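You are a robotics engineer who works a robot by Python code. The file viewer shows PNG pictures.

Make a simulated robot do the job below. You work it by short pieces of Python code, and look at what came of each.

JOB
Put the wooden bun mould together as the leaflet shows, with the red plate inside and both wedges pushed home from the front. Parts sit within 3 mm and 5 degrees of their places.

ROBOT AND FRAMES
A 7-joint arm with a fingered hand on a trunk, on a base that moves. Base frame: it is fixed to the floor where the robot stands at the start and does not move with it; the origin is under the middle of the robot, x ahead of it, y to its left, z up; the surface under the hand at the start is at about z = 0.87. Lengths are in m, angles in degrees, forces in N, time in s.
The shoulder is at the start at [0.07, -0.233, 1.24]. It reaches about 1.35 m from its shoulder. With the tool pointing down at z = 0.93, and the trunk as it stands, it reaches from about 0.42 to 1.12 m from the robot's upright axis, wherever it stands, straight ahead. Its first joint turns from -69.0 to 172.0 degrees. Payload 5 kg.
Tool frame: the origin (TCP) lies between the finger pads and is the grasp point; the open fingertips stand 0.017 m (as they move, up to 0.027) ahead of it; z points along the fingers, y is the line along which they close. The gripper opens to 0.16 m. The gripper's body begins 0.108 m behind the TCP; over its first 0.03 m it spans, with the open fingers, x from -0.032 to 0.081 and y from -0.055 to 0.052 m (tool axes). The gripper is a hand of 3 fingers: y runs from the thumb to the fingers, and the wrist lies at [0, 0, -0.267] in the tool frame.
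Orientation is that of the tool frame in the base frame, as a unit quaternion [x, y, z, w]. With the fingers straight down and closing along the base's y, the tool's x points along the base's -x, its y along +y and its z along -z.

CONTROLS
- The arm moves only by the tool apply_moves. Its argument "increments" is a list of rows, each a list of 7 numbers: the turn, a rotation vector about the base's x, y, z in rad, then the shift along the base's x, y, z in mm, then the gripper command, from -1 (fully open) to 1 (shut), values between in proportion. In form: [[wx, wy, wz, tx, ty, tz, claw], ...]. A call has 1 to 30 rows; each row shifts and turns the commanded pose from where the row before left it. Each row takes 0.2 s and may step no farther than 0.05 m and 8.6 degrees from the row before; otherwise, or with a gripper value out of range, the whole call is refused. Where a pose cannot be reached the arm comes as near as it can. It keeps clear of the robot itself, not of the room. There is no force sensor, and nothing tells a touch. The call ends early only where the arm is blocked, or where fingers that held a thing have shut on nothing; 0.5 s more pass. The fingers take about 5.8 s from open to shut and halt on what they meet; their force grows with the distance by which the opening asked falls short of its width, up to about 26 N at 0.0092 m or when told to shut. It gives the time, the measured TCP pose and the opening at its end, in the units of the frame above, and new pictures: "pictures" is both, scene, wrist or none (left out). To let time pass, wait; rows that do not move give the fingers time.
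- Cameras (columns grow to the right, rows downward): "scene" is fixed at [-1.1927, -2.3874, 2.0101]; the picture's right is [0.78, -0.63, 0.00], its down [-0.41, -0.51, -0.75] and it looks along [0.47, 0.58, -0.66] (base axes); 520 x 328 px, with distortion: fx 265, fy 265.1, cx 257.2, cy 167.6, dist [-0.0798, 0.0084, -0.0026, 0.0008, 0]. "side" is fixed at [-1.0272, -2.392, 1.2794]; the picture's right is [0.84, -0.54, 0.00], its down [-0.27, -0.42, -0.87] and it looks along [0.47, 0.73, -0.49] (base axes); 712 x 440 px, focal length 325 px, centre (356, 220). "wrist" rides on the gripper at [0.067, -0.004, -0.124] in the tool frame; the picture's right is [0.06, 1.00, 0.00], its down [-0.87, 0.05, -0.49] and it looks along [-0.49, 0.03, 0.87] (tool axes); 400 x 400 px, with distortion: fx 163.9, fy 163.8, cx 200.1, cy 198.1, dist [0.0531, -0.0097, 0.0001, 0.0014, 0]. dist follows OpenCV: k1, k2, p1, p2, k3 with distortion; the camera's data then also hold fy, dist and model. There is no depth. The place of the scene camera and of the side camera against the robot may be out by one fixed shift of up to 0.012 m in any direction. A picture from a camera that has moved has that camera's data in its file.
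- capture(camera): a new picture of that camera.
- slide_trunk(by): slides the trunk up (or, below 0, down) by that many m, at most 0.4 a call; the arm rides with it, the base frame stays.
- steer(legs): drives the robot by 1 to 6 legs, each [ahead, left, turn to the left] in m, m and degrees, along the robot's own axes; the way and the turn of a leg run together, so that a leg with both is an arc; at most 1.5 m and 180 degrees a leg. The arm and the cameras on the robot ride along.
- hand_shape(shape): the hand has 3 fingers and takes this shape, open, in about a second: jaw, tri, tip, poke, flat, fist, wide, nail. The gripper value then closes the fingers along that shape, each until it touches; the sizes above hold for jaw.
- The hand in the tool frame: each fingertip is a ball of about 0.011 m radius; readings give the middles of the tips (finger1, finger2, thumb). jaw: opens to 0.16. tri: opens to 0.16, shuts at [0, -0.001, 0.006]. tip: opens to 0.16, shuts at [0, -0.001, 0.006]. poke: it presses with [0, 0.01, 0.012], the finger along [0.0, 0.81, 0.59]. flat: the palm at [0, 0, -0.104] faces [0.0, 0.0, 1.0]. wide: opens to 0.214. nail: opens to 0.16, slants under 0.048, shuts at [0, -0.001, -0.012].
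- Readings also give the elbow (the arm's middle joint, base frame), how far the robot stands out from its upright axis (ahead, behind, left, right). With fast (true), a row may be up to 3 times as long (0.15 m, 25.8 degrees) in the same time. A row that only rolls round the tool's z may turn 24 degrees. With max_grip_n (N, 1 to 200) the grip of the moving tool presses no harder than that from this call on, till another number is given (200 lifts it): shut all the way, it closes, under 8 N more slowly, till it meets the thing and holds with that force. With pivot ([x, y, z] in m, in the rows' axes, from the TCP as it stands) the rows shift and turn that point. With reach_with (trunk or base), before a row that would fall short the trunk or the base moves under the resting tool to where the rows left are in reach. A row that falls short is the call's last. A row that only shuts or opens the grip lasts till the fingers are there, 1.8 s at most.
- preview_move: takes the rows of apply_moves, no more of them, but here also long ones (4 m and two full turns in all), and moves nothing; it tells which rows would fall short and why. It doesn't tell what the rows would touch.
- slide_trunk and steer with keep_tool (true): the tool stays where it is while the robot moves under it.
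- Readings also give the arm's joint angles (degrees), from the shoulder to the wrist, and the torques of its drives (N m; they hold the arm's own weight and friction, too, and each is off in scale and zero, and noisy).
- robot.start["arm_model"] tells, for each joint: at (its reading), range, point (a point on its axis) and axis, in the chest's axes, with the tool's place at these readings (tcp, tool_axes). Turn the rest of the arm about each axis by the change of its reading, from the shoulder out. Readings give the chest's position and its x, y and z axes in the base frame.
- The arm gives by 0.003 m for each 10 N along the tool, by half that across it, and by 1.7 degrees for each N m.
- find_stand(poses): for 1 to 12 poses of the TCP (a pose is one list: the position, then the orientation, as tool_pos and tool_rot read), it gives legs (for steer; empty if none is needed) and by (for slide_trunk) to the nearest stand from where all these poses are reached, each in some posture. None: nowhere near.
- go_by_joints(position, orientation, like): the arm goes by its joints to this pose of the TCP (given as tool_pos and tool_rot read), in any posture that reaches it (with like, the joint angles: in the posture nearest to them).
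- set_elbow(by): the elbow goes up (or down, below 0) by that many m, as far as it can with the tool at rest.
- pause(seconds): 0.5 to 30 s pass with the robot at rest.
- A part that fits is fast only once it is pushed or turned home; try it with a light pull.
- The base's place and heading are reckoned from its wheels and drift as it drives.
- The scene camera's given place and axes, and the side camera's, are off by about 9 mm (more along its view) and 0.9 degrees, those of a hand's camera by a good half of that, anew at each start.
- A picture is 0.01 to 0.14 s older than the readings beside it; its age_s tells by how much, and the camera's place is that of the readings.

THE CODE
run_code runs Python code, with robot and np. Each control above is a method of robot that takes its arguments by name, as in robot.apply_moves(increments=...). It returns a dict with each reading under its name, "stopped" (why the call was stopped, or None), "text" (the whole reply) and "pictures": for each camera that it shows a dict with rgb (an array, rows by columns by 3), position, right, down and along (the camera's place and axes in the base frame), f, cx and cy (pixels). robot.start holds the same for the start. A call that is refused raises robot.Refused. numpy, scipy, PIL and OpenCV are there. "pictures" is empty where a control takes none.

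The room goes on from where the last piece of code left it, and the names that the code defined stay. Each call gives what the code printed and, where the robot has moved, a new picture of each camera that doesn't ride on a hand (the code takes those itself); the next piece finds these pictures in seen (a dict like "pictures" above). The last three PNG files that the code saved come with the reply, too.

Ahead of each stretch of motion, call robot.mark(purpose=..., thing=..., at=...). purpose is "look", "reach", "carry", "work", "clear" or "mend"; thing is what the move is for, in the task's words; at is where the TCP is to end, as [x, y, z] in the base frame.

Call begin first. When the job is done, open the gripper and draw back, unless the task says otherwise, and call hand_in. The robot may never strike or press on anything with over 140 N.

Request:
begin()

```text
The code runs in /workdir/runs/start0.
clock: 0.0
tool_pos: [0.6277, -0.2839, 0.9743]
tool_rot: [0.0, 1.0, 0.0, 0.0]
width: 0.16
shape: jaw
fingertips: [[0.0151, 0.0905, 0.0065], [-0.014, 0.0903, 0.0063], [0.0006, -0.0915, 0.0055]]
joint angles: [112.7, 51.9, -106.5, 123.7, -83.8, 12.1, 70.5]
joint torques: [39.98, -11.13, 17.15, -4.28, -0.03, 0.23, 0.21]
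elbow: [0.4192, -0.653, 1.3768]
trunk travel left (down, up): [-0.63, 0.31]
robot x, y, heading: [-0.0002, -0.0004, -0.0]
stands out: [0.683, 0.28, 0.28, 0.748]
chest position: [0.0049, -0.006, 1.2382]
chest axes: [[1.0, 0.0, -0.0039], [0.0, 1.0, 0.0045], [0.0039, -0.0045, 1.0]]
at 0 s; pictures: scene, side
```

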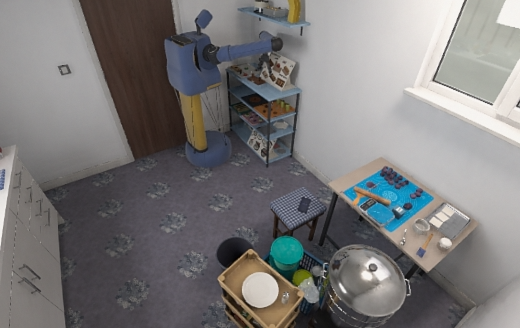

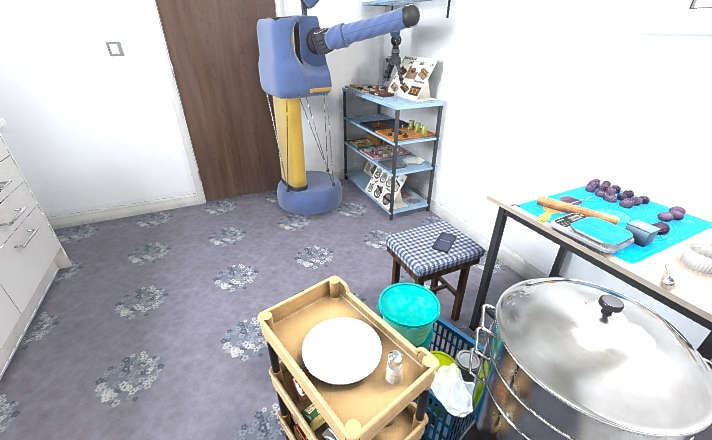

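```python
from PIL import Image
import cv2, json
print(robot.start.keys())
print(robot.start['arm_model'])
def save(p,name,scale=1,box=None):
    im=Image.fromarray(p['rgb'] if isinstance(p,dict) else p)
    if box: im=im.crop(box)
    im=im.resize((int(im.width*scale),int(im.height*scale)),Image.LANCZOS)
    im.save(name)
w=robot.capture(camera='wrist')
print(w['text'])
p=w['pictures']['wrist']; P0=p
print({k:v for k,v in p.items() if k!='rgb'})
save(p,'w.png',2.5)
sc=robot.capture(camera='scene')['pictures']['scene']
sd=robot.capture(camera='side')['pictures']['side']
save(sc,'sc.png',7,(200,10,330,130))
save(sd,'sd.png',7,(325,20,465,140))
```

```text
dict_keys(['stopped', 'text', 'clock', 'tool_pos', 'tool_rot', 'width', 'shape', 'fingertips', 'joint angles', 'joint torques', 'elbow', 'trunk travel left (down, up)', 'robot x, y, heading', 'stands out', 'chest position', 'chest axes', 'pictures', 'arm_model'])
{'at': [112.68, 51.91, -106.5, 123.74, -83.81, 12.12, 70.5], 'range': [[-66.0, 170.0], [-23.0, 147.0], [-147.0, 147.0], [2.0, 144.0], [-84.0, 84.0], [-115.0, 115.0], [-172.0, 172.0]], 'point': [[0.0652, -0.1396, 0.0014], [0.0652, -0.2276, 0.0018], [0.1609, -0.36, 0.0429], [0.4146, -0.6467, 0.1398], [0.5996, -0.2651, 0.101], [0.6189, -0.2725, 0.0091], [0.6192, -0.2729, -0.0459]], 'axis': [[0.0, -1.0, 0.0045], [0.3892, -0.0042, -0.9211], [0.5682, -0.786, 0.2437], [-0.1673, 0.1796, 0.9694], [0.92, -0.325, 0.219], [0.3342, 0.9425, -0.0057], [0.0068, -0.0084, -0.9999]], 'slides': [False, False, False, False, False, False, False], 'tcp': [0.6207, -0.2747, -0.2576], 'tool_axes': [[-1.0, 0.0004, -0.0068], [0.0004, 1.0, -0.0084], [0.0068, -0.0084, -0.9999]]}
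taken
{'position': array([ 0.5622, -0.2873,  1.0995]), 'right': array([-6.140e-02,  9.981e-01,  6.000e-04]), 'down': array([0.8703, 0.0532, 0.4897]), 'along': array([ 0.4887,  0.0306, -0.8719]), 'f': 163.9, 'cx': 200.1, 'cy': 198.1, 'fy': 163.8, 'dist': array([ 0.0531, -0.0097,  0.0001,  0.0014,  0.    ]), 'model': 'radial', 'age_s': 0.048}
at 0 s; pictures: w.png, sc.png, sd.png
```

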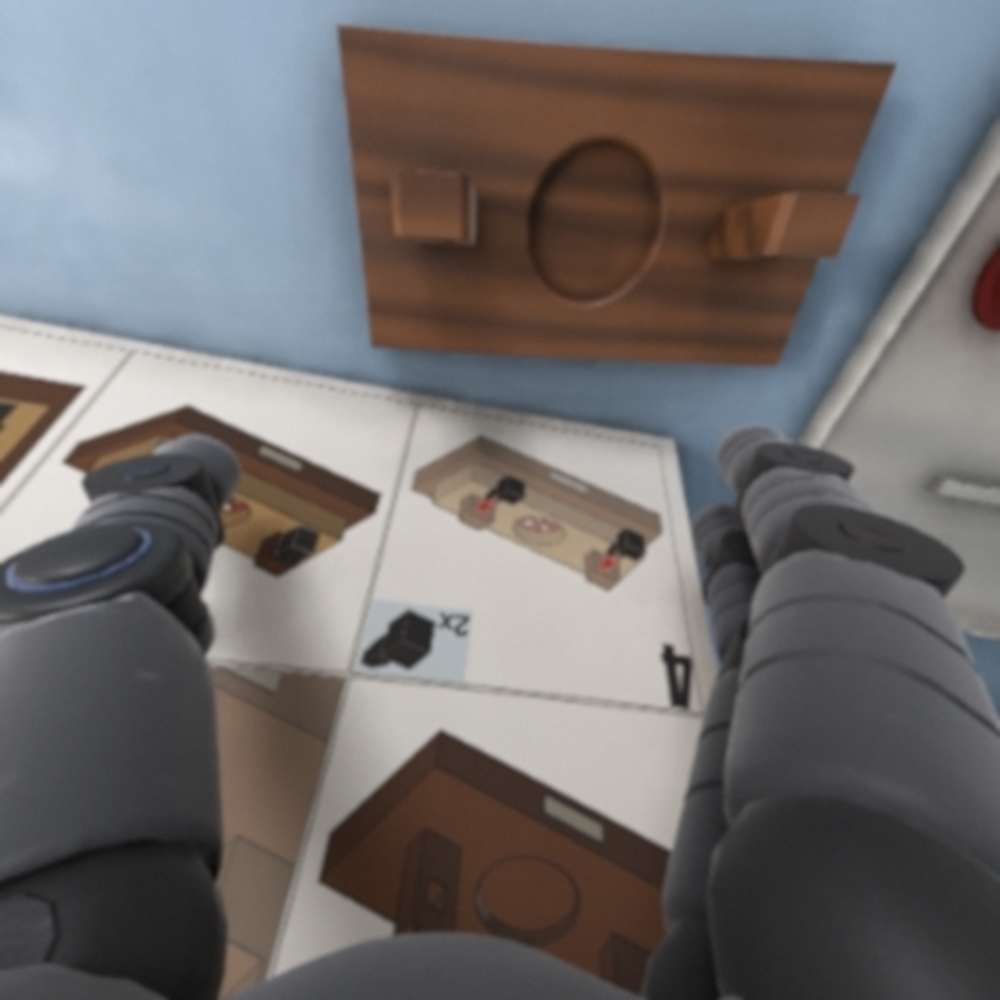

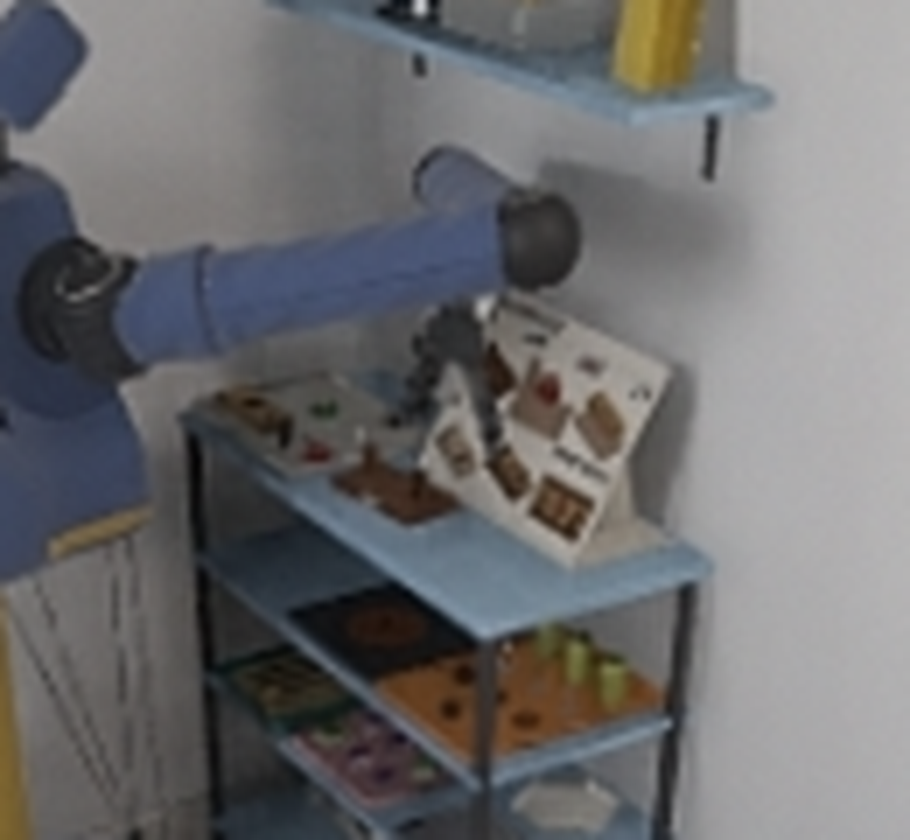

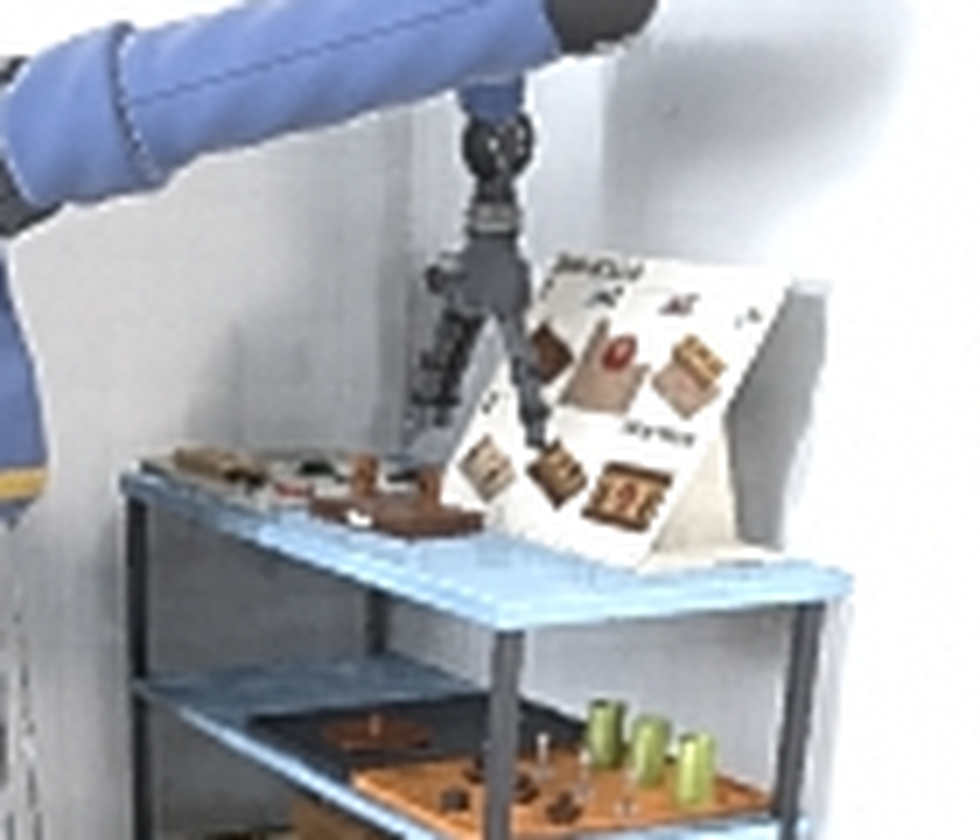

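```python
from scipy.spatial.transform import Rotation as Rot
from PIL import ImageDraw
def K(p): return np.array([[p['f'],0,p['cx']],[0,p.get('fy',p['f']),p['cy']],[0,0,1.]])
def D(p): return np.array(p.get('dist',np.zeros(5)),float)
def Rc(p): return np.array([p['right'],p['down'],p['along']],float)
def proj(p,X):
    X=np.asarray(X,float); sh=X.shape[:-1]
    c=(X.reshape(-1,3)-np.array(p['position']))@Rc(p).T
    z=np.maximum(c[:,2],1e-4); x=c[:,0]/z; y=c[:,1]/z
    k1,k2,p1,p2,k3=D(p); r2=x*x+y*y
    f=1+k1*r2+k2*r2**2+k3*r2**3
    xd=x*f+2*p1*x*y+p2*(r2+2*x*x); yd=y*f+p1*(r2+2*y*y)+2*p2*x*y
    k=K(p); uv=np.stack([k[0,0]*xd+k[0,2],k[1,1]*yd+k[1,2]],-1)
    uv[(c[:,2]<1e-3)|(r2>5)]=-1e4
    return uv.reshape(sh+(2,))
def ray(p,uv):
    n=cv2.undistortPointsIter(np.array(uv,float).reshape(-1,1,2),K(p),D(p),None,None,(3,100,1e-10)).reshape(-1,2)
    d=np.c_[n,np.ones(len(n))]@Rc(p)
    return d/np.linalg.norm(d,axis=1,keepdims=True)
def onz(p,uv,z):
    d=ray(p,uv); o=np.array(p['position']); return o+d*((z-o[2])/d[:,2])[:,None]
def rect(p,z,x0,x1,y0,y1,res=0.0005,grid=0.02,name=None):
    xs=np.arange(x1,x0,-res); ys=np.arange(y1,y0,-res)
    X,Y=np.meshgrid(xs,ys,indexing='ij')
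    uv=proj(p,np.stack([X,Y,np.full_like(X,z)],-1)).astype(np.float32)
    im=Image.fromarray(cv2.remap(p['rgb'],uv[...,0],uv[...,1],cv2.INTER_CUBIC))
    if grid:
        d=ImageDraw.Draw(im,'RGBA')
        for x in np.arange(np.ceil(x0/grid)*grid,x1,grid):
            r=(x1-x)/res; d.line([0,r,im.width,r],fill=(255,255,0,60)); d.text((2,r),'%.3f'%x,fill=(255,255,0,255))
        for y in np.arange(np.ceil(y0/grid)*grid,y1,grid):
            c=(y1-y)/res; d.line([c,0,c,im.height],fill=(255,255,0,60)); d.text((c+1,2),'%.2f'%y,fill=(255,255,0,255))
    if name: im.save(name)
    return im
def savew(p,name,scale=2.5):
    Image.fromarray(p['rgb'][::-1,::-1]).resize((int(400*scale),)*2,Image.LANCZOS).save(name)
savew(P0,'w.png')
rect(P0,0.89,0.44,0.72,-0.42,0.0,0.0004,name='r.png')
for nm,uv in dict(a=(325+497/7,20+607/7),b=(325+850/7,20+575/7),c=(325+125/7,20+475/7),l1=(325+640/7,20+570/7),l2=(325+440/7,20+500/7)).items():
    print(nm,onz(sd,[uv],0.87))
for nm,uv in dict(a=(200+485/7,10+628/7),b=(200+712/7,10+558/7),c=(200+180/7,10+412/7),l1=(200+572/7,10+565/7),l2=(200+420/7,10+470/7),red=(200+316/7,10+452/7),green=(200+324/7,10+408/7),frame=(200+255/7,10+408/7)).items():
    print(nm,onz(sc,[uv],0.87))
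```

```text
a [[ 0.39300268 -0.65360405  0.87      ]]
b [[ 0.79770221 -0.71214113  0.87      ]]
c [[0.54556703 0.29463821 0.87      ]]
l1 [[ 0.63883345 -0.57726445  0.87      ]]
l2 [[ 0.75556735 -0.09101759  0.87      ]]
a [[ 0.31881961 -0.70324795  0.87      ]]
b [[ 0.71259387 -0.7421704   0.87      ]]
c [[0.43851946 0.20137627 0.87      ]]
l1 [[ 0.54073175 -0.63500351  0.87      ]]
l2 [[ 0.58965028 -0.23940909  0.87      ]]
red [[ 0.50841291 -0.07974643  0.87      ]]
green [[0.63259492 0.06290417 0.87      ]]
frame [[0.54433611 0.13609672 0.87      ]]
at 0 s; pictures: w.png, r.png
```

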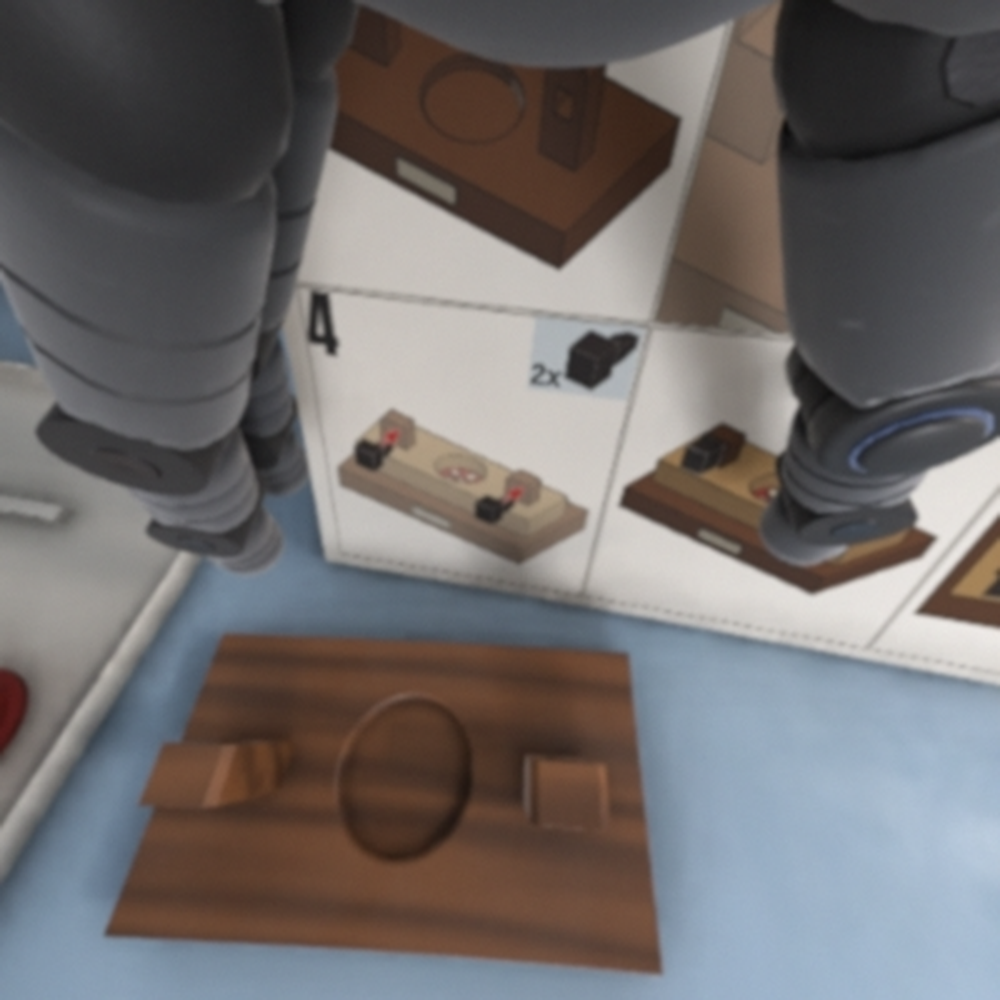

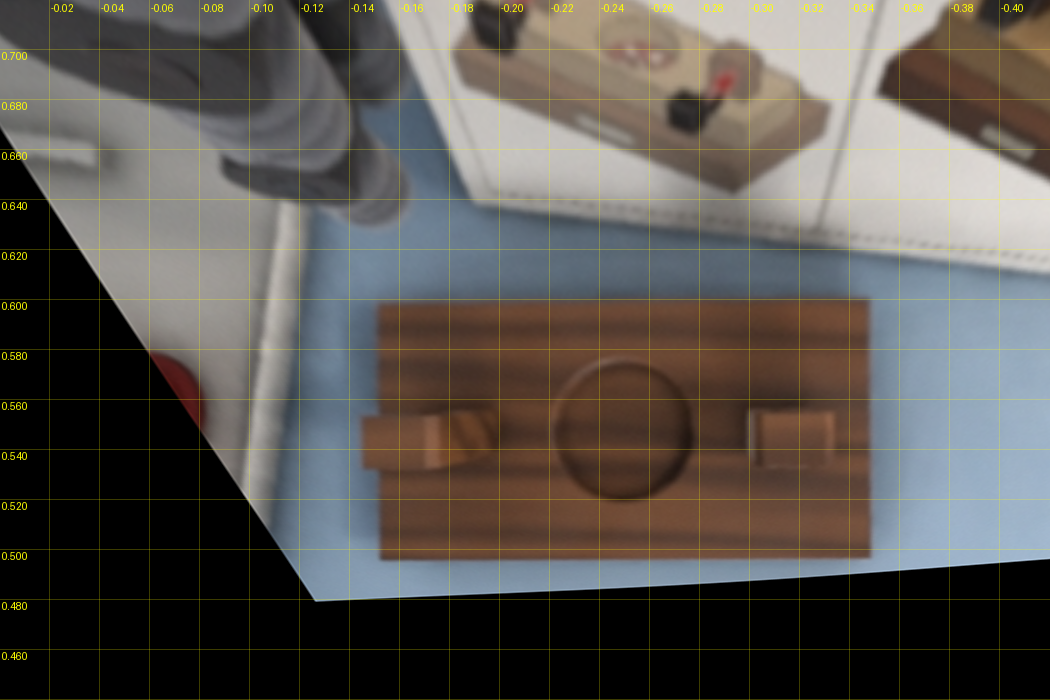

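```python
def W(u,v,s=2.5): # coords in rotated enlarged picture -> raw px
    return (399-((u+0.5)/s-0.5),399-((v+0.5)/s-0.5))
a=onz(P0,[W(328,560),W(990,682)],0.87); print(a)
e=a[1]-a[0]; e/=np.linalg.norm(e)
r=ray(P0,[W(583,597),W(728,20)]); n=np.cross(r[0],r[1]); up=np.cross(n,e); up/=np.linalg.norm(up); up*=np.sign(up[2]); print(e,up)
LN=np.cross(e,up); L0=a[0]; Le=e; Lu=up; print(LN)
def onplane(p,uv,X0,n):
    d=ray(p,uv); o=np.array(p['position']); return o+d*(((X0-o)@n)/(d@n))[:,None]
print(onplane(P0,[W(297,288),W(650,323),W(728,20),W(870,648)],L0,LN))
def tri(obs):
    A=np.zeros((3,3));b=np.zeros(3)
    for p,uv in obs:
        d=ray(p,[uv])[0]; M=np.eye(3)-np.outer(d,d); A+=M; b+=M@np.array(p['position'])
    X=np.linalg.solve(A,b)
    return X,[np.round(proj(p,X)-uv,2) for p,uv in obs]
for x in (0.74,0.8): print(onplane(sc,[(200+772/7,10+98/7),(200+712/7,10+558/7)],np.array([x,0,0]),np.array([1.,0,0])))
print(onz(sc,[(200+640/7,10+110/7),(200+270/7,10+2/7)],1.45))
save(sd,'sd.png',12,(380,48,450,110))
save(sc,'sc.png',12,(250,45,310,100))
R0=Rot.from_quat([0,1,0,0])
def ori(yaw=0,pitch=0,roll=0):
    # pitch>0: fingers lean forward (+x)
    return Rot.from_euler('z',yaw,degrees=True)*Rot.from_euler('y',-pitch,degrees=True)*Rot.from_euler('x',roll,degrees=True)*R0
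cur=dict(p=np.array(robot.start['tool_pos']),R=Rot.from_quat(robot.start['tool_rot']),g=-1.)
def prev(wps):
    p,R=cur['p'],cur['R']; rows=[]
    for q,S in wps:
        rows.append(list((S*R.inv()).as_rotvec())+list((np.array(q)-p)*1000)+[cur['g']]); p,R=np.array(q),S
    r=robot.preview_move(increments=[[float(x) for x in r] for r in rows]); print(r['text']); return r
prev([([0.55,-0.43,1.05],ori(-7,20)),([0.55,-0.05,1.02],ori(0,0)),([0.55,-0.05,0.89],ori(0,0)),([0.52,0.12,0.89],ori(0,0)),([0.5,-0.31,0.93],ori(0,0))])
prev([([0.55,-0.25,0.93],ori(90,0))])
prev([([0.55,-0.25,0.93],ori(-90,0))])
```

```text
[[ 0.64617965 -0.1815513   0.87      ]
 [ 0.60437552 -0.52849004  0.87      ]]
[-0.11962895 -0.99281867  0.        ] [ 0.57361258 -0.06911702  0.81620552]
[-0.81034408  0.09764181  0.57776167]
[[ 0.72784521 -0.18942333  0.98587103]
 [ 0.71158059 -0.33970924  0.9884573 ]
 [ 0.75933002 -0.34568974  1.05643935]
 [ 0.6150229  -0.47310061  0.87557273]]
[[ 0.74       -0.73421477  1.46937419]
 [ 0.74       -0.71850509  0.85360057]]
[[ 0.8        -0.68289221  1.45258755]
 [ 0.8        -0.66669482  0.81769745]]
[[ 0.62564144 -0.62042598  1.45      ]
 [ 0.67820519  0.23829948  1.45      ]]
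every row is in reach
fingertips at the last pose, as now bent (base frame): [[0.485, -0.219, 0.924], [0.515, -0.219, 0.924], [0.5, -0.401, 0.926]]
every row is in reach
fingertips at the last pose, as now bent (base frame): [[0.46, -0.264, 0.924], [0.46, -0.234, 0.924], [0.642, -0.249, 0.926]]
every row is in reach
fingertips at the last pose, as now bent (base frame): [[0.64, -0.234, 0.924], [0.64, -0.264, 0.924], [0.458, -0.249, 0.926]]
at 0 s; pictures: scene, side, sd.png, sc.png
```

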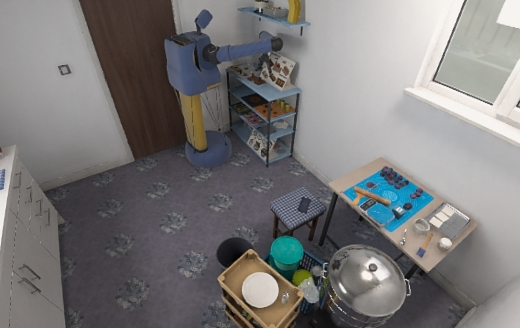

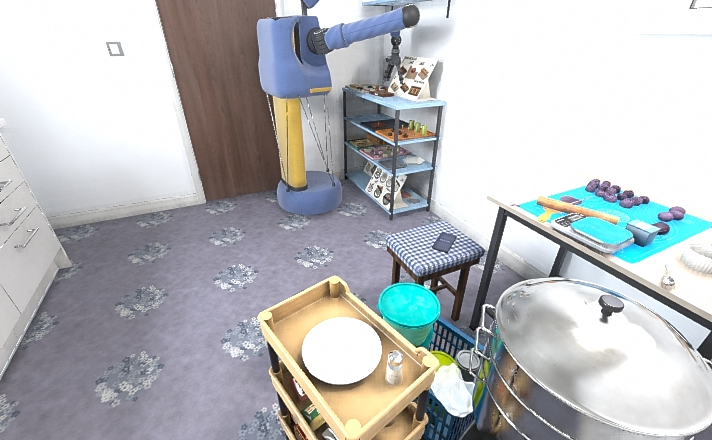

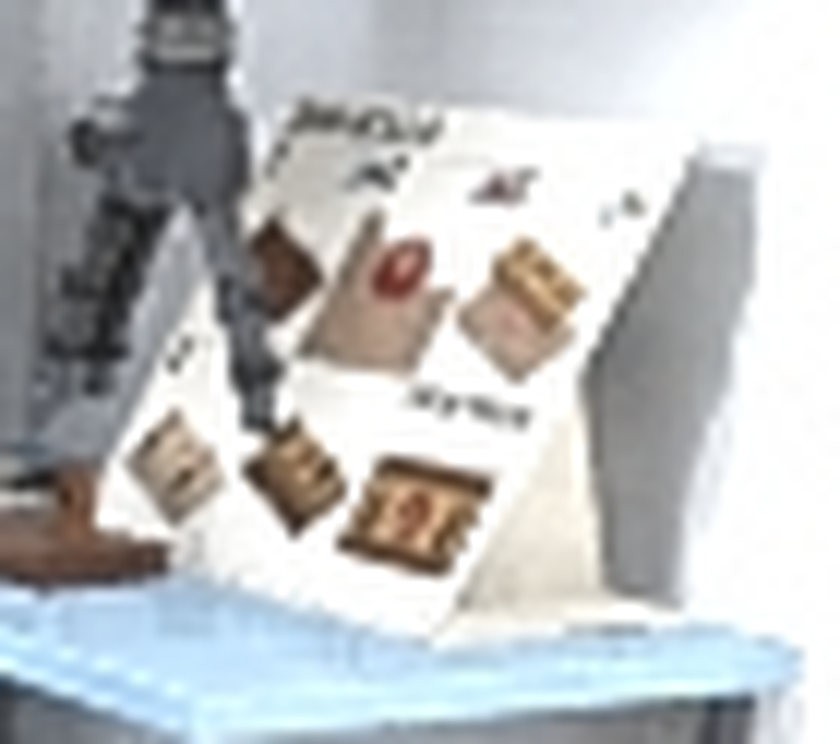

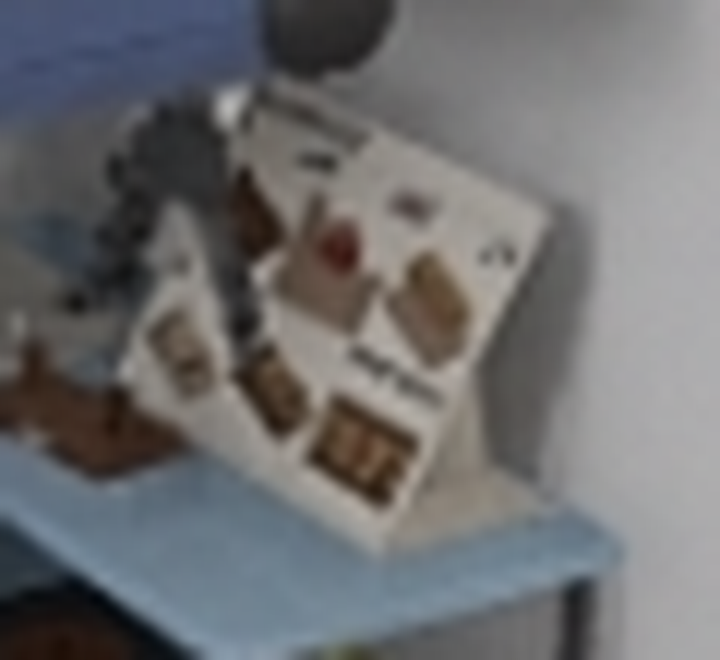

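```python
Rs=Rot.from_quat(robot.start['tool_rot'])
CAMT=np.array([0.067,-0.004,-0.124]); CAMR=Rs.inv().apply(Rc(P0))
print(Rs.inv().apply(P0['position']-np.array(robot.start['tool_pos'])),CAMR, robot.start['tool_rot'])
def fakecam(p,R):
    c=dict(P0); c['position']=np.array(p)+R.apply(CAMT); a=R.apply(CAMR); c['right'],c['down'],c['along']=a; return c
def overlay(c,segs,name=None,s=2.5,col=(0,255,0,255),im=None):
    if im is None: im=Image.fromarray(c['rgb'][::-1,::-1]).resize((int(400*s),)*2,Image.LANCZOS)
    d=ImageDraw.Draw(im,'RGBA')
    for a,b in segs:
        uv=proj(c,np.linspace(a,b,12))
        if (uv<-5000).any(): continue
        uv=(399-uv+0.5)*s-0.5
        d.line([tuple(x) for x in uv],fill=col)
    if name: im.save(name)
    return im
segs=[(L0+Le*i*0.15,L0+Le*i*0.15+Lu*0.31) for i in range(4)]+[(L0+Lu*j,L0+Lu*j+Le*0.45) for j in (0,0.145,0.29,0.31)]
ims=[]
for p_,R_ in [([0.60,-0.43,1.09],ori(-10,45)),([0.60,-0.44,1.11],ori(-10,52))]:
    c=fakecam(p_,R_); print(c['position'],(c['position']-L0)@LN); ims.append(np.array(overlay(c,segs,s=1.5))); prev([(p_,R_)])
Image.fromarray(np.hstack(ims)).save('o.png')
```

```text
[ 0.0655 -0.0034 -0.1252] [[ 6.140e-02  9.981e-01 -6.000e-04]
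 [-8.703e-01  5.320e-02 -4.897e-01]
 [-4.887e-01  3.060e-02  8.719e-01]] [0.0, 1.0, 0.0, 0.0]
[ 0.46629984 -0.41048676  1.13030509] 0.2738051712870441
would fall short: row 1 (row 1: joint 4 at its end (1 is at the shoulder); short by 0.039 m and 10.0 degrees; the last pose is in reach with the trunk moved by -0.15 m; with reach_with the robot looks for a place from which the rows are in reach)
fingertips at the last pose, as now bent (base frame): [[0.61, -0.339, 1.076], [0.631, -0.343, 1.097], [0.587, -0.52, 1.088]]
[ 0.46245391 -0.41980862  1.1335453 ] 0.27788356522022517
would fall short: row 1 (row 1: joint 4 at its end (1 is at the shoulder); short by 0.066 m and 17.0 degrees; the last pose is in reach with the trunk moved by -0.15 m; with reach_with the robot looks for a place from which the rows are in reach)
fingertips at the last pose, as now bent (base frame): [[0.612, -0.349, 1.095], [0.63, -0.353, 1.119], [0.587, -0.53, 1.108]]
at 0 s; pictures: scene, side, o.png
```

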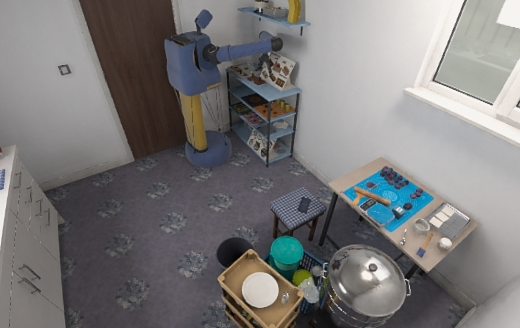

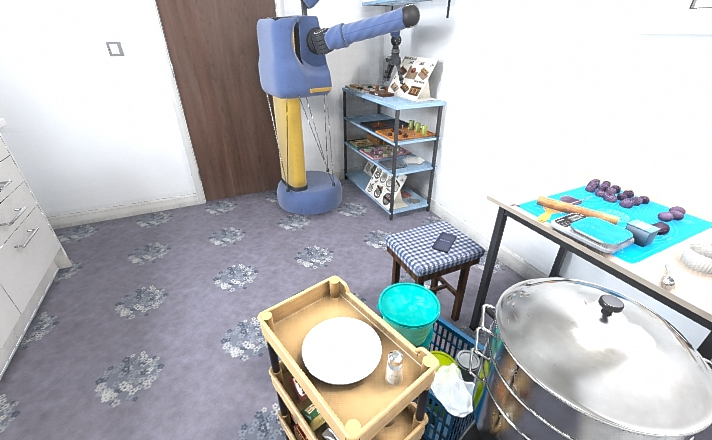

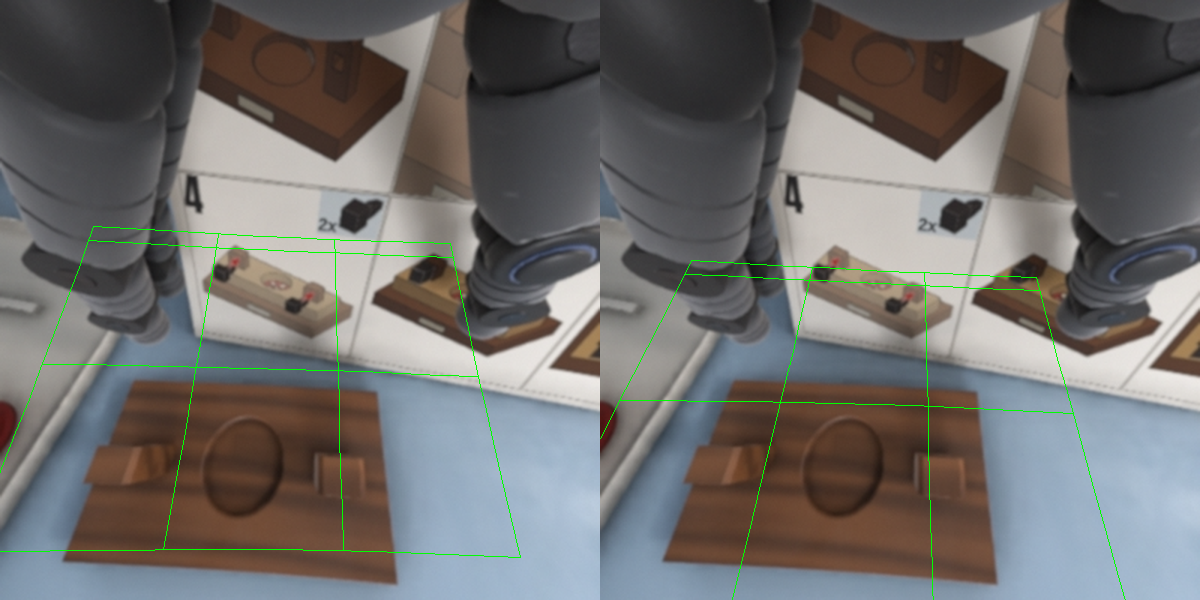

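```python
from scipy.spatial.transform import Slerp
from scipy.interpolate import PchipInterpolator
LOG=[]; PICS={'P0':P0}; POSE={'P0':(np.array(robot.start['tool_pos']),Rs)}
def show(r):
    R=Rot.from_quat(r['tool_rot'])
    print('t',r['clock'],'pos',r['tool_pos'],'err mm',np.round((np.array(r['tool_pos'])-cur['p'])*1000,1),'rot err',np.round((R*cur['R'].inv()).as_rotvec(degrees=True),2),'w',r['width'],'stopped',r['stopped'])
    print('  tips',r['fingertips'],'elbow',r['elbow'],'q',r['joint angles'],'tq',r['joint torques'])
def plan(wps,g=None,v=0.04,wdeg=7,gspan=(0,1),nmin=1,ease=True):
    ps=[cur['p']]+[np.array(w[0],float) for w in wps]; Rl=[cur['R']]
    for w in wps: Rl.append(w[1] if w[1] is not None else Rl[-1])
    s=[0]
    for i in range(1,len(ps)):
        s.append(s[-1]+max(np.linalg.norm(ps[i]-ps[i-1])/v,np.degrees((Rl[i]*Rl[i-1].inv()).magnitude())/wdeg,1e-3))
    s=np.array(s); P=PchipInterpolator(s,np.array(ps)); S=Slerp(s,Rot.concatenate(Rl))
    n=max(nmin,int(np.ceil(s[-1]*(1.2 if ease else 1)-1e-6)))
    g0=cur['g']; g=g0 if g is None else g
    while True:
        u=np.arange(n+1)/n
        t=u-(0.6*np.sin(2*np.pi*u)/(2*np.pi) if ease else 0)
        t=np.clip(t*s[-1],0,s[-1]); pp=P(t); RR=S(t)
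        rows=[]
        for i in range(1,n+1):
            k=np.clip((u[i]-gspan[0])/(gspan[1]-gspan[0]),0,1)
            rows.append([float(x) for x in list((RR[i]*RR[i-1].inv()).as_rotvec())+list((pp[i]-pp[i-1])*1000)+[g0+(g-g0)*k]])
        a=np.array(rows)
        if np.linalg.norm(a[:,3:6],axis=1).max()<49.5 and np.degrees(np.linalg.norm(a[:,:3],axis=1).max())<8.5: break
        n+=1
    return rows,ps[-1],Rl[-1],g
def go(wps,g=None,pic=None,kw={},**k):
    global last
    rows,p,R,g=plan(wps,g,**k)
    for i in range(0,len(rows),30):
        r=robot.apply_moves(increments=rows[i:i+30],**kw)
        if r['stopped']: break
    cur.update(p=p,R=R,g=g); show(r); last=r; LOG.append((dict(cur),r))
    if r['stopped']:
        print(r['text']); cur.update(p=np.array(r['tool_pos']),R=Rot.from_quat(r['tool_rot']))
    if pic: snap(pic)
    return r
def snap(name,n=4,sv=True):
    ps=[robot.capture(camera='wrist')['pictures']['wrist'] for i in range(n)]
    p=dict(ps[-1]); p['rgb']=np.round(np.mean([q['rgb'] for q in ps],0)).astype(np.uint8)
    PICS[name]=p; POSE[name]=(np.array(last['tool_pos']),Rot.from_quat(last['tool_rot']))
    if sv: savew(p,name+'.png')
    return p
tp=[0.63,-0.47,1.06]; tR=ori(-7,30)
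r=prev([(tp,tR)])
if 'every row' in r['text']:
    robot.mark(purpose='look',thing='leaflet',at=tp)
    go([([0.615,-0.37,1.025],ori(-3.5,15)),(tp,tR)],pic='P1')
    P1=PICS['P1']
    def rectplane(p,O,eu,ev,u0,u1,v0,v1,res,name=None):
        U,V=np.meshgrid(np.arange(u0,u1,res),np.arange(v1,v0,-res))
        uv=proj(p,O+U[...,None]*eu+V[...,None]*ev).astype(np.float32)
        im=Image.fromarray(cv2.remap(p['rgb'],uv[...,0],uv[...,1],cv2.INTER_LANCZOS4))
        if name: im.save(name)
        return im
    rectplane(P1,L0,Le,Lu,-0.02,0.48,-0.02,0.35,0.00035,'leaf.png')
```

```text
every row is in reach
fingertips at the last pose, as now bent (base frame): [[0.631, -0.378, 1.048], [0.657, -0.381, 1.063], [0.621, -0.56, 1.057]]
t 2.5 pos [0.6294, -0.4691, 1.0603] err mm [-0.6  0.9  0.3] rot err [ 0.13  0.14 -0.09] w 0.1601 stopped None
  tips [[0.0152, 0.0897, 0.0058], [-0.0151, 0.0907, 0.0062], [0.0006, -0.0915, 0.0055]] elbow [0.1899, -0.7777, 1.3333] q [134.2, 77.8, -117.4, 134.7, -81.5, -9.2, 62.0] tq [22.98, -28.95, 16.88, -5.03, 0.68, -0.41, 0.25]
at 3 s; pictures: scene, side, P1.png, leaf.png
```

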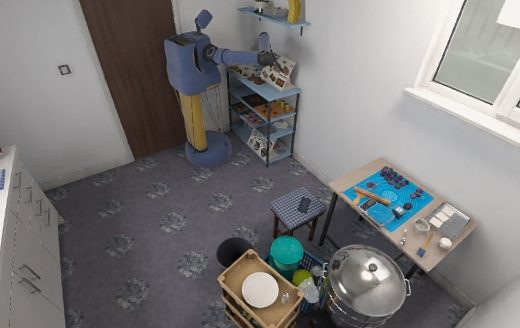

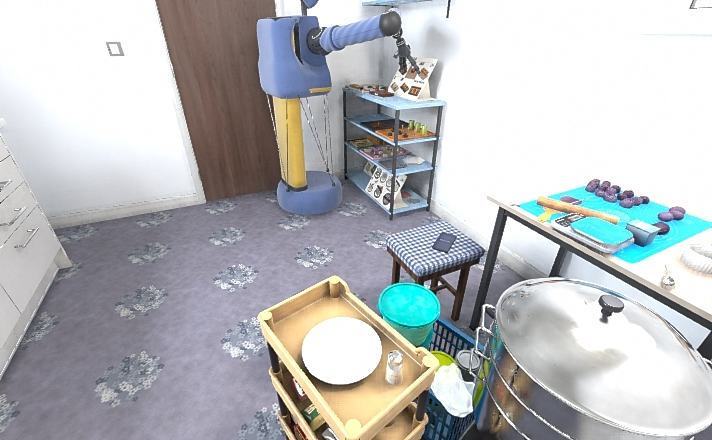

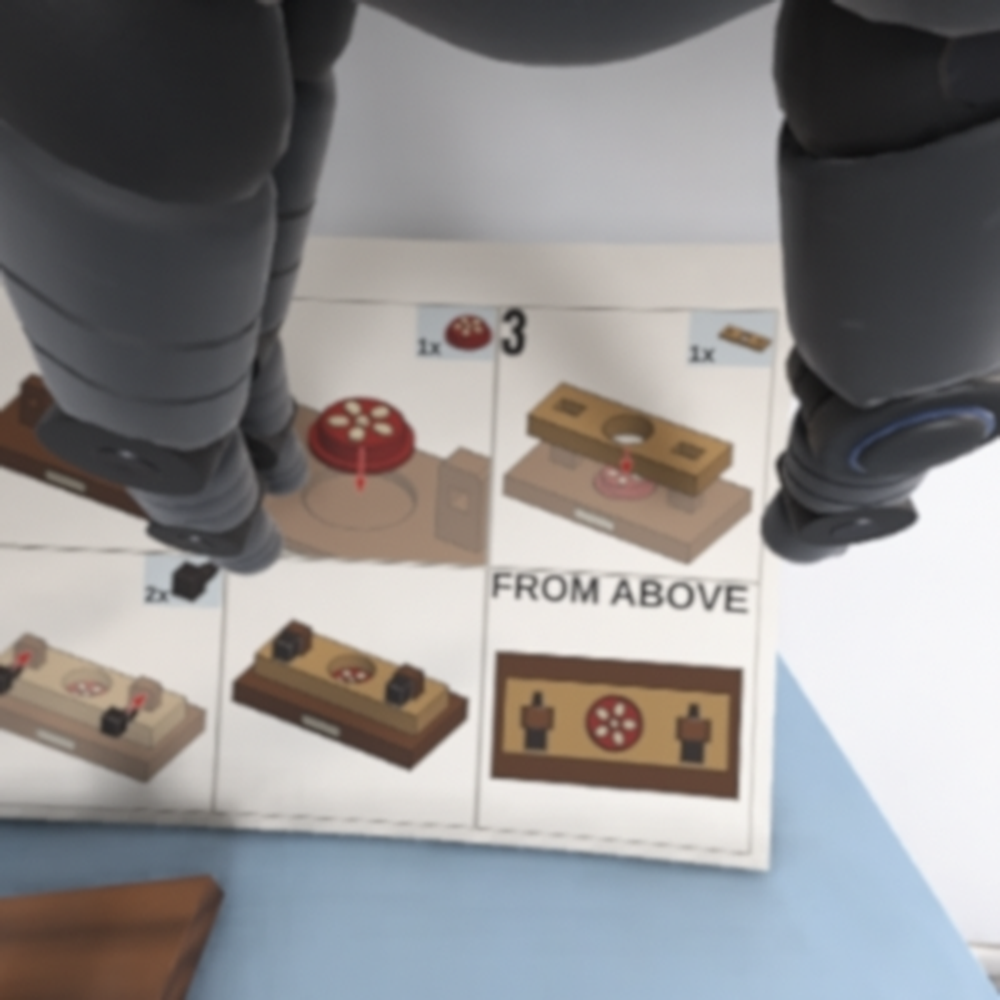

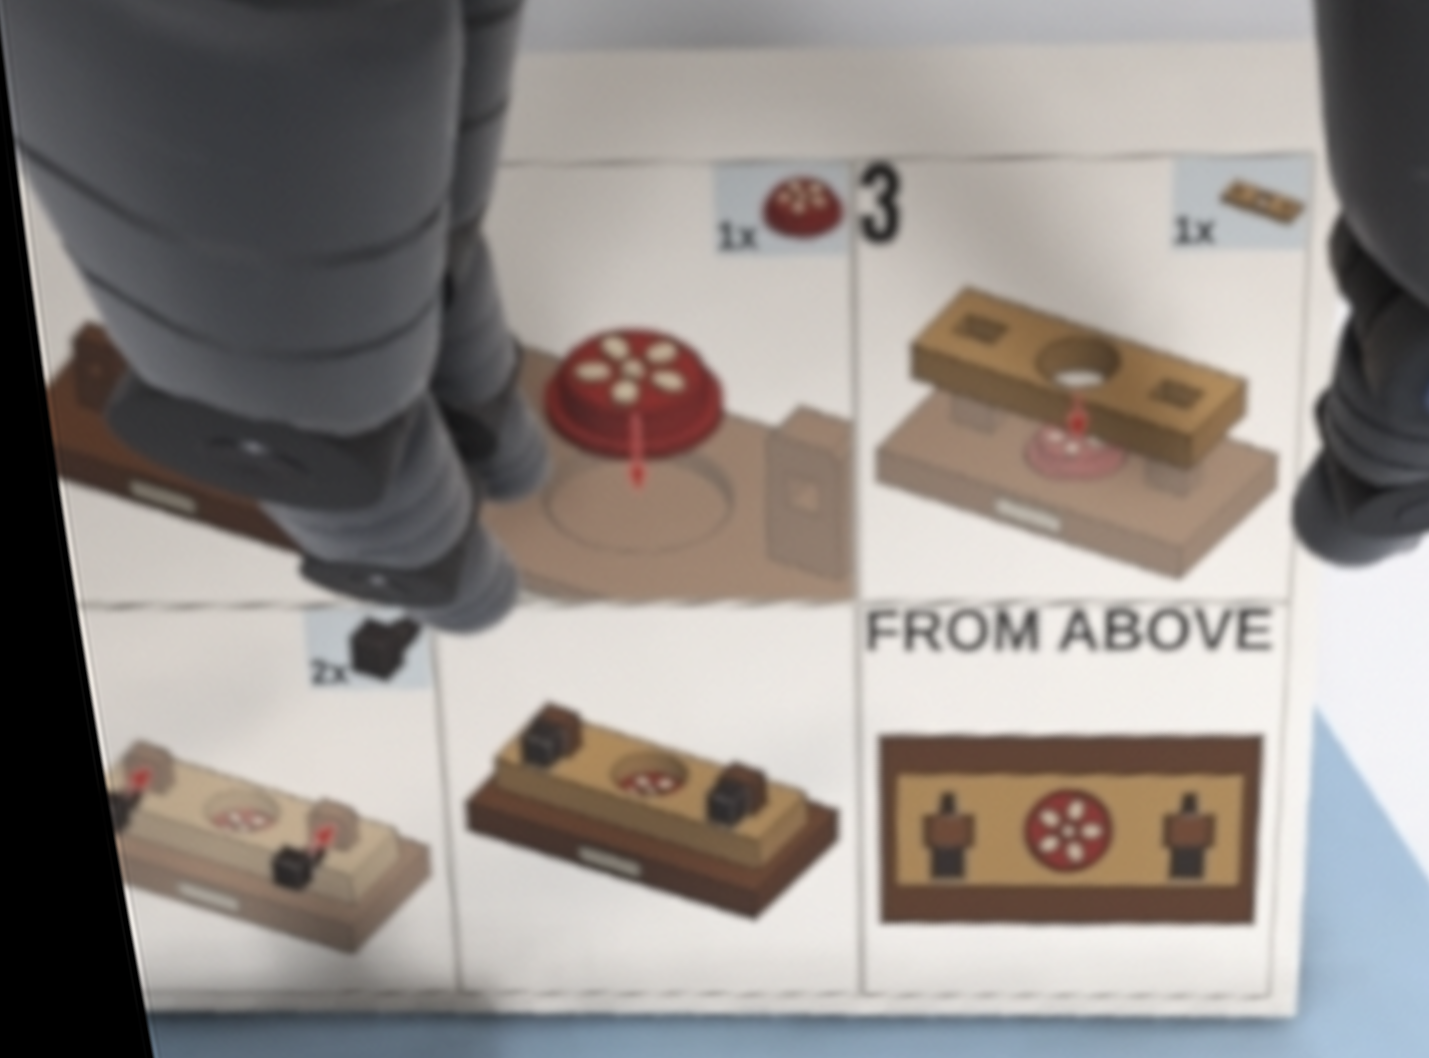

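```python
P1=snap('P1',16,False)
def sharpen(rgb,sig=0.9,it=25):
    x=rgb.astype(np.float32)+1; e=x.copy()
    for i in range(it):
        e*=cv2.GaussianBlur(x/cv2.GaussianBlur(e,(0,0),sig),(0,0),sig)
    return np.clip(e-1,0,255).astype(np.uint8)
def sh(p,gamma=1,**k):
    q=dict(p); q['rgb']=(255*(sharpen(p['rgb'],**k)/255.)**gamma).astype(np.uint8); return q
def crop(p,box,s,name=None): # box in 2.5x rotated coords
    b=[int(round(x/2.5)) for x in box]
    im=Image.fromarray(p['rgb'][::-1,::-1]).crop(b); im=im.resize((int(im.width*s),int(im.height*s)),Image.BICUBIC)
    if name: im.save(name)
    return im
rectplane(sh(P1),L0,Le,Lu,0.275,0.435,0.015,0.105,0.000125,'a.png')
crop(sh(P1),(280,290,790,590),6,'b.png')
crop(sh(P0,0.6),(320,300,800,600),7,'c.png')
for n in ('P0','P1'):
    p,R=POSE[n]; print(R.inv().apply(PICS[n]['position']-p),R.inv().apply(Rc(PICS[n])))
```

```text
[ 0.0655 -0.0034 -0.1252] [[ 6.140e-02  9.981e-01 -6.000e-04]
 [-8.703e-01  5.320e-02 -4.897e-01]
 [-4.887e-01  3.060e-02  8.719e-01]]
[ 0.0669252  -0.0033613  -0.12545888] [[ 0.06238013  0.99800169  0.00169552]
 [-0.86948958  0.05512774 -0.49074211]
 [-0.48989951  0.02917171  0.87126369]]
at 3 s; pictures: a.png, b.png, c.png
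```

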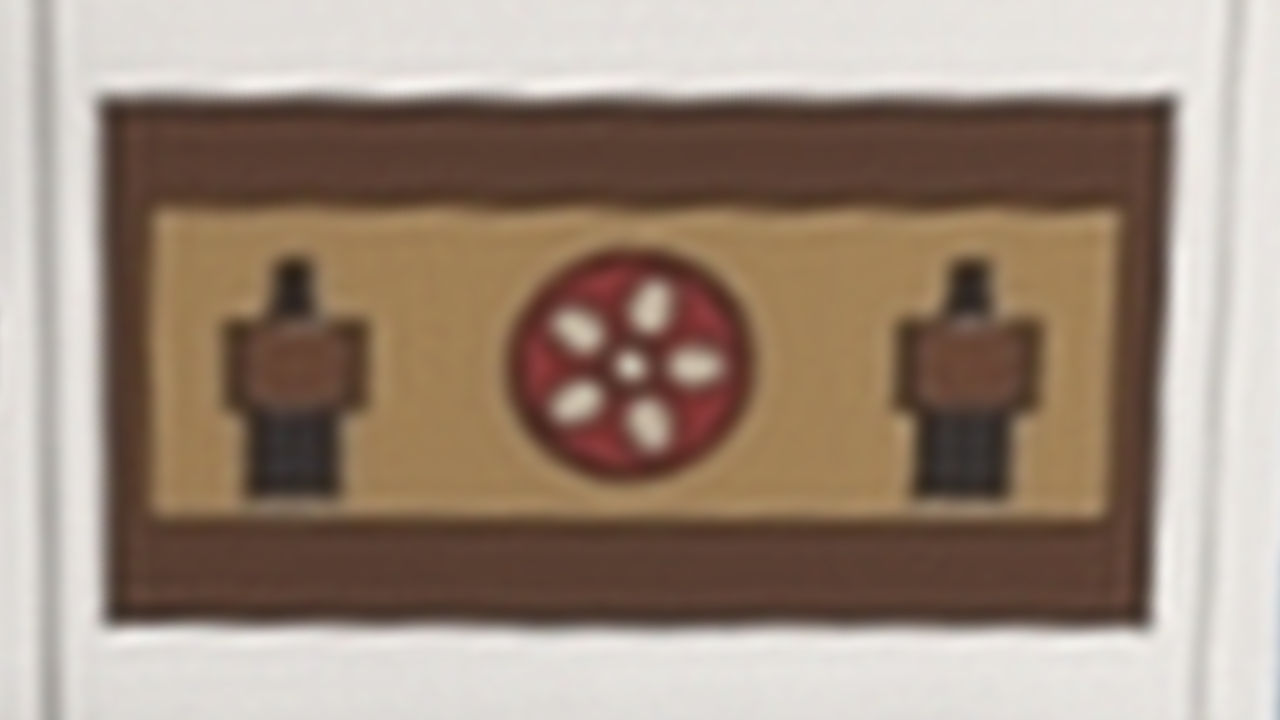

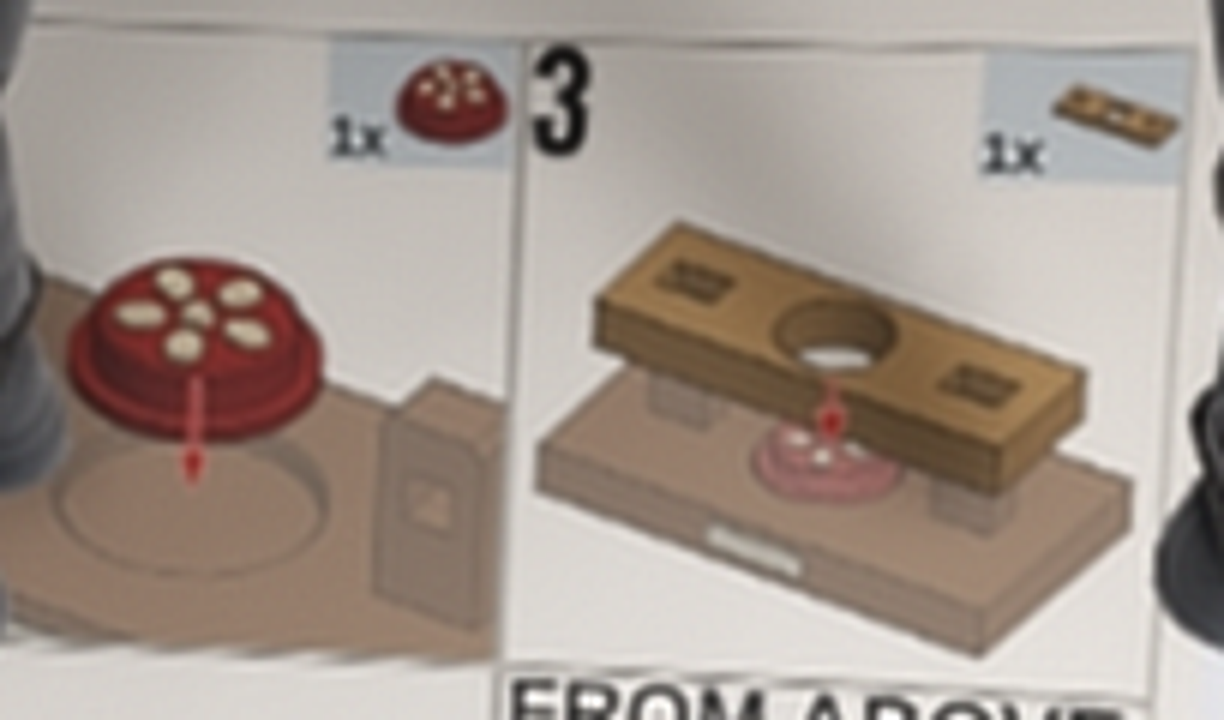

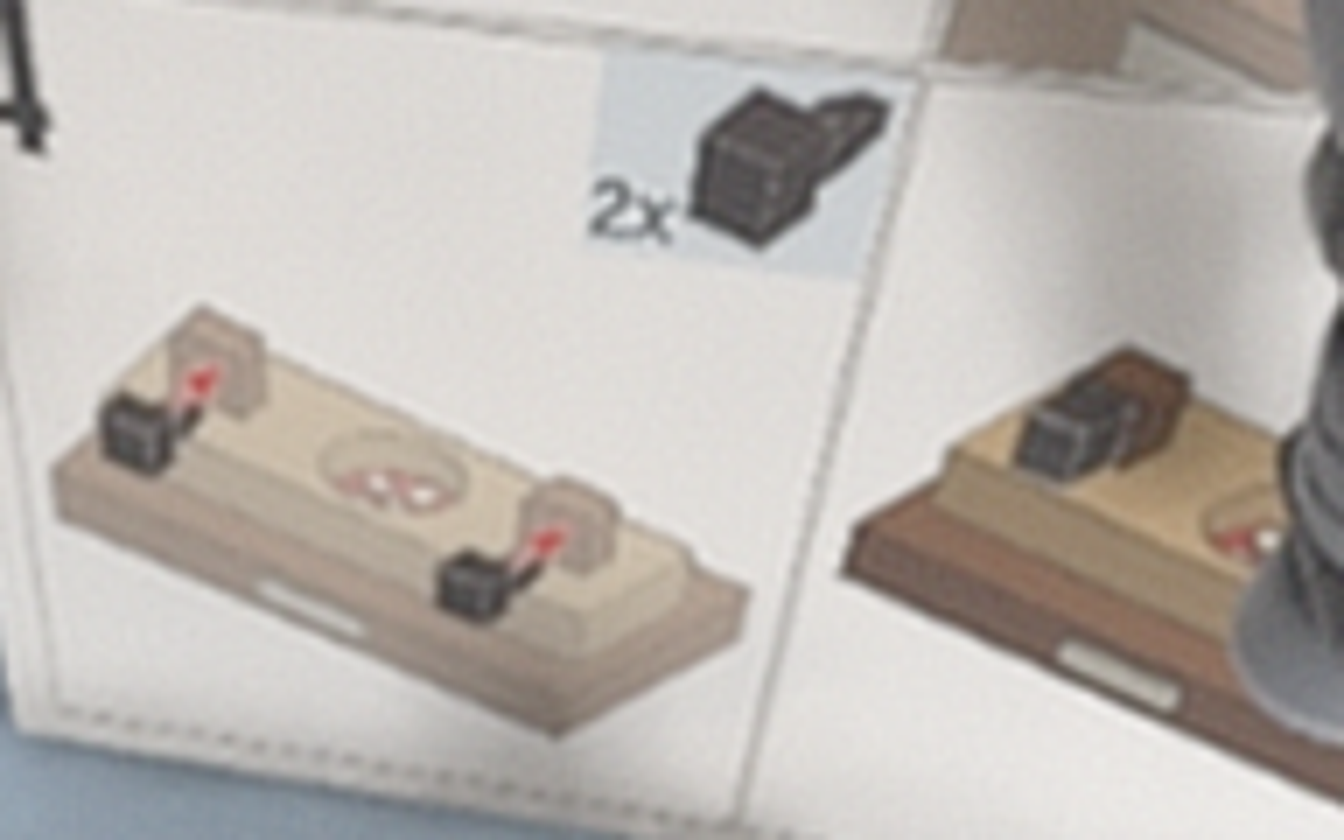

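```python
a=([0.555,-0.26,1.005],ori(0,14)); b=([0.57,-0.03,1.0],ori(0,0))
r=prev([a,b])
if 'every row' in r['text']:
    robot.mark(purpose='reach',thing='red plate',at=b[0])
    go([a]); snap('P2',8)
    go([b]); snap('P3',8)
    rect(sh(PICS['P3']),0.88,0.42,0.80,-0.25,0.3,0.0004,name='r.png')
```

```text
every row is in reach
fingertips at the last pose, as now bent (base frame): [[0.555, 0.061, 0.995], [0.585, 0.061, 0.995], [0.569, -0.121, 0.996]]
t 4.5 pos [0.5539, -0.2581, 1.0067] err mm [-1.1  1.9  1.7] rot err [ 0.03 -0.14 -0.23] w 0.1601 stopped None
  tips [[0.0152, 0.0897, 0.0058], [-0.0151, 0.0907, 0.0062], [0.0006, -0.0915, 0.0055]] elbow [0.3675, -0.6537, 1.4656] q [129.7, 52.0, -119.0, 143.0, -73.0, 2.5, 87.5] tq [31.64, -16.84, 14.52, -6.52, 0.04, -0.09, 0.23]
t 6.5 pos [0.5677, -0.056, 1.0011] err mm [ -2.3 -26.    1.1] rot err [-0.34 -1.49 -0.23] w 0.1601 stopped stopped in row 8: the arm was blocked; the commanded pose is now the measured one
  tips [[0.0152, 0.0897, 0.0058], [-0.0151, 0.0907, 0.0062], [0.0006, -0.0915, 0.0055]] elbow [0.514, -0.4555, 1.509] q [123.0, 26.5, -112.3, 129.2, -67.2, 17.0, 100.7] tq [41.08, -6.81, 15.56, -6.86, -0.11, 0.06, 0.17]
clock: 6.5
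tool_pos: [0.5677, -0.056, 1.0011]
tool_rot: [0.002, 1.0, -0.003, 0.013]
width: 0.1601
shape: jaw
fingertips: [[0.0152, 0.0897, 0.0058], [-0.0151, 0.0907, 0.0062], [0.0006, -0.0915, 0.0055]]
joint angles: [123.0, 26.5, -112.3, 129.2, -67.2, 17.0, 100.7]
joint torques: [41.08, -6.81, 15.56, -6.86, -0.11, 0.06, 0.17]
elbow: [0.514, -0.4555, 1.509]
joints allow a turn about the tool's z of: [70.0, -270.0]
trunk travel left (down, up): [-0.631, 0.309]
robot x, y, heading: [-0.0002, -0.0004, -0.0]
stands out: [0.615, 0.28, 0.28, 0.546]
chest position: [0.0045, -0.0033, 1.2401]
chest axes: [[1.0, 0.0001, -0.0031], [-0.0001, 1.0, 0.0034], [0.0031, -0.0034, 1.0]]
stopped in row 8: the arm was blocked; the commanded pose is now the measured one
at 7 s; pictures: scene, side, P2.png, P3.png, r.png
```

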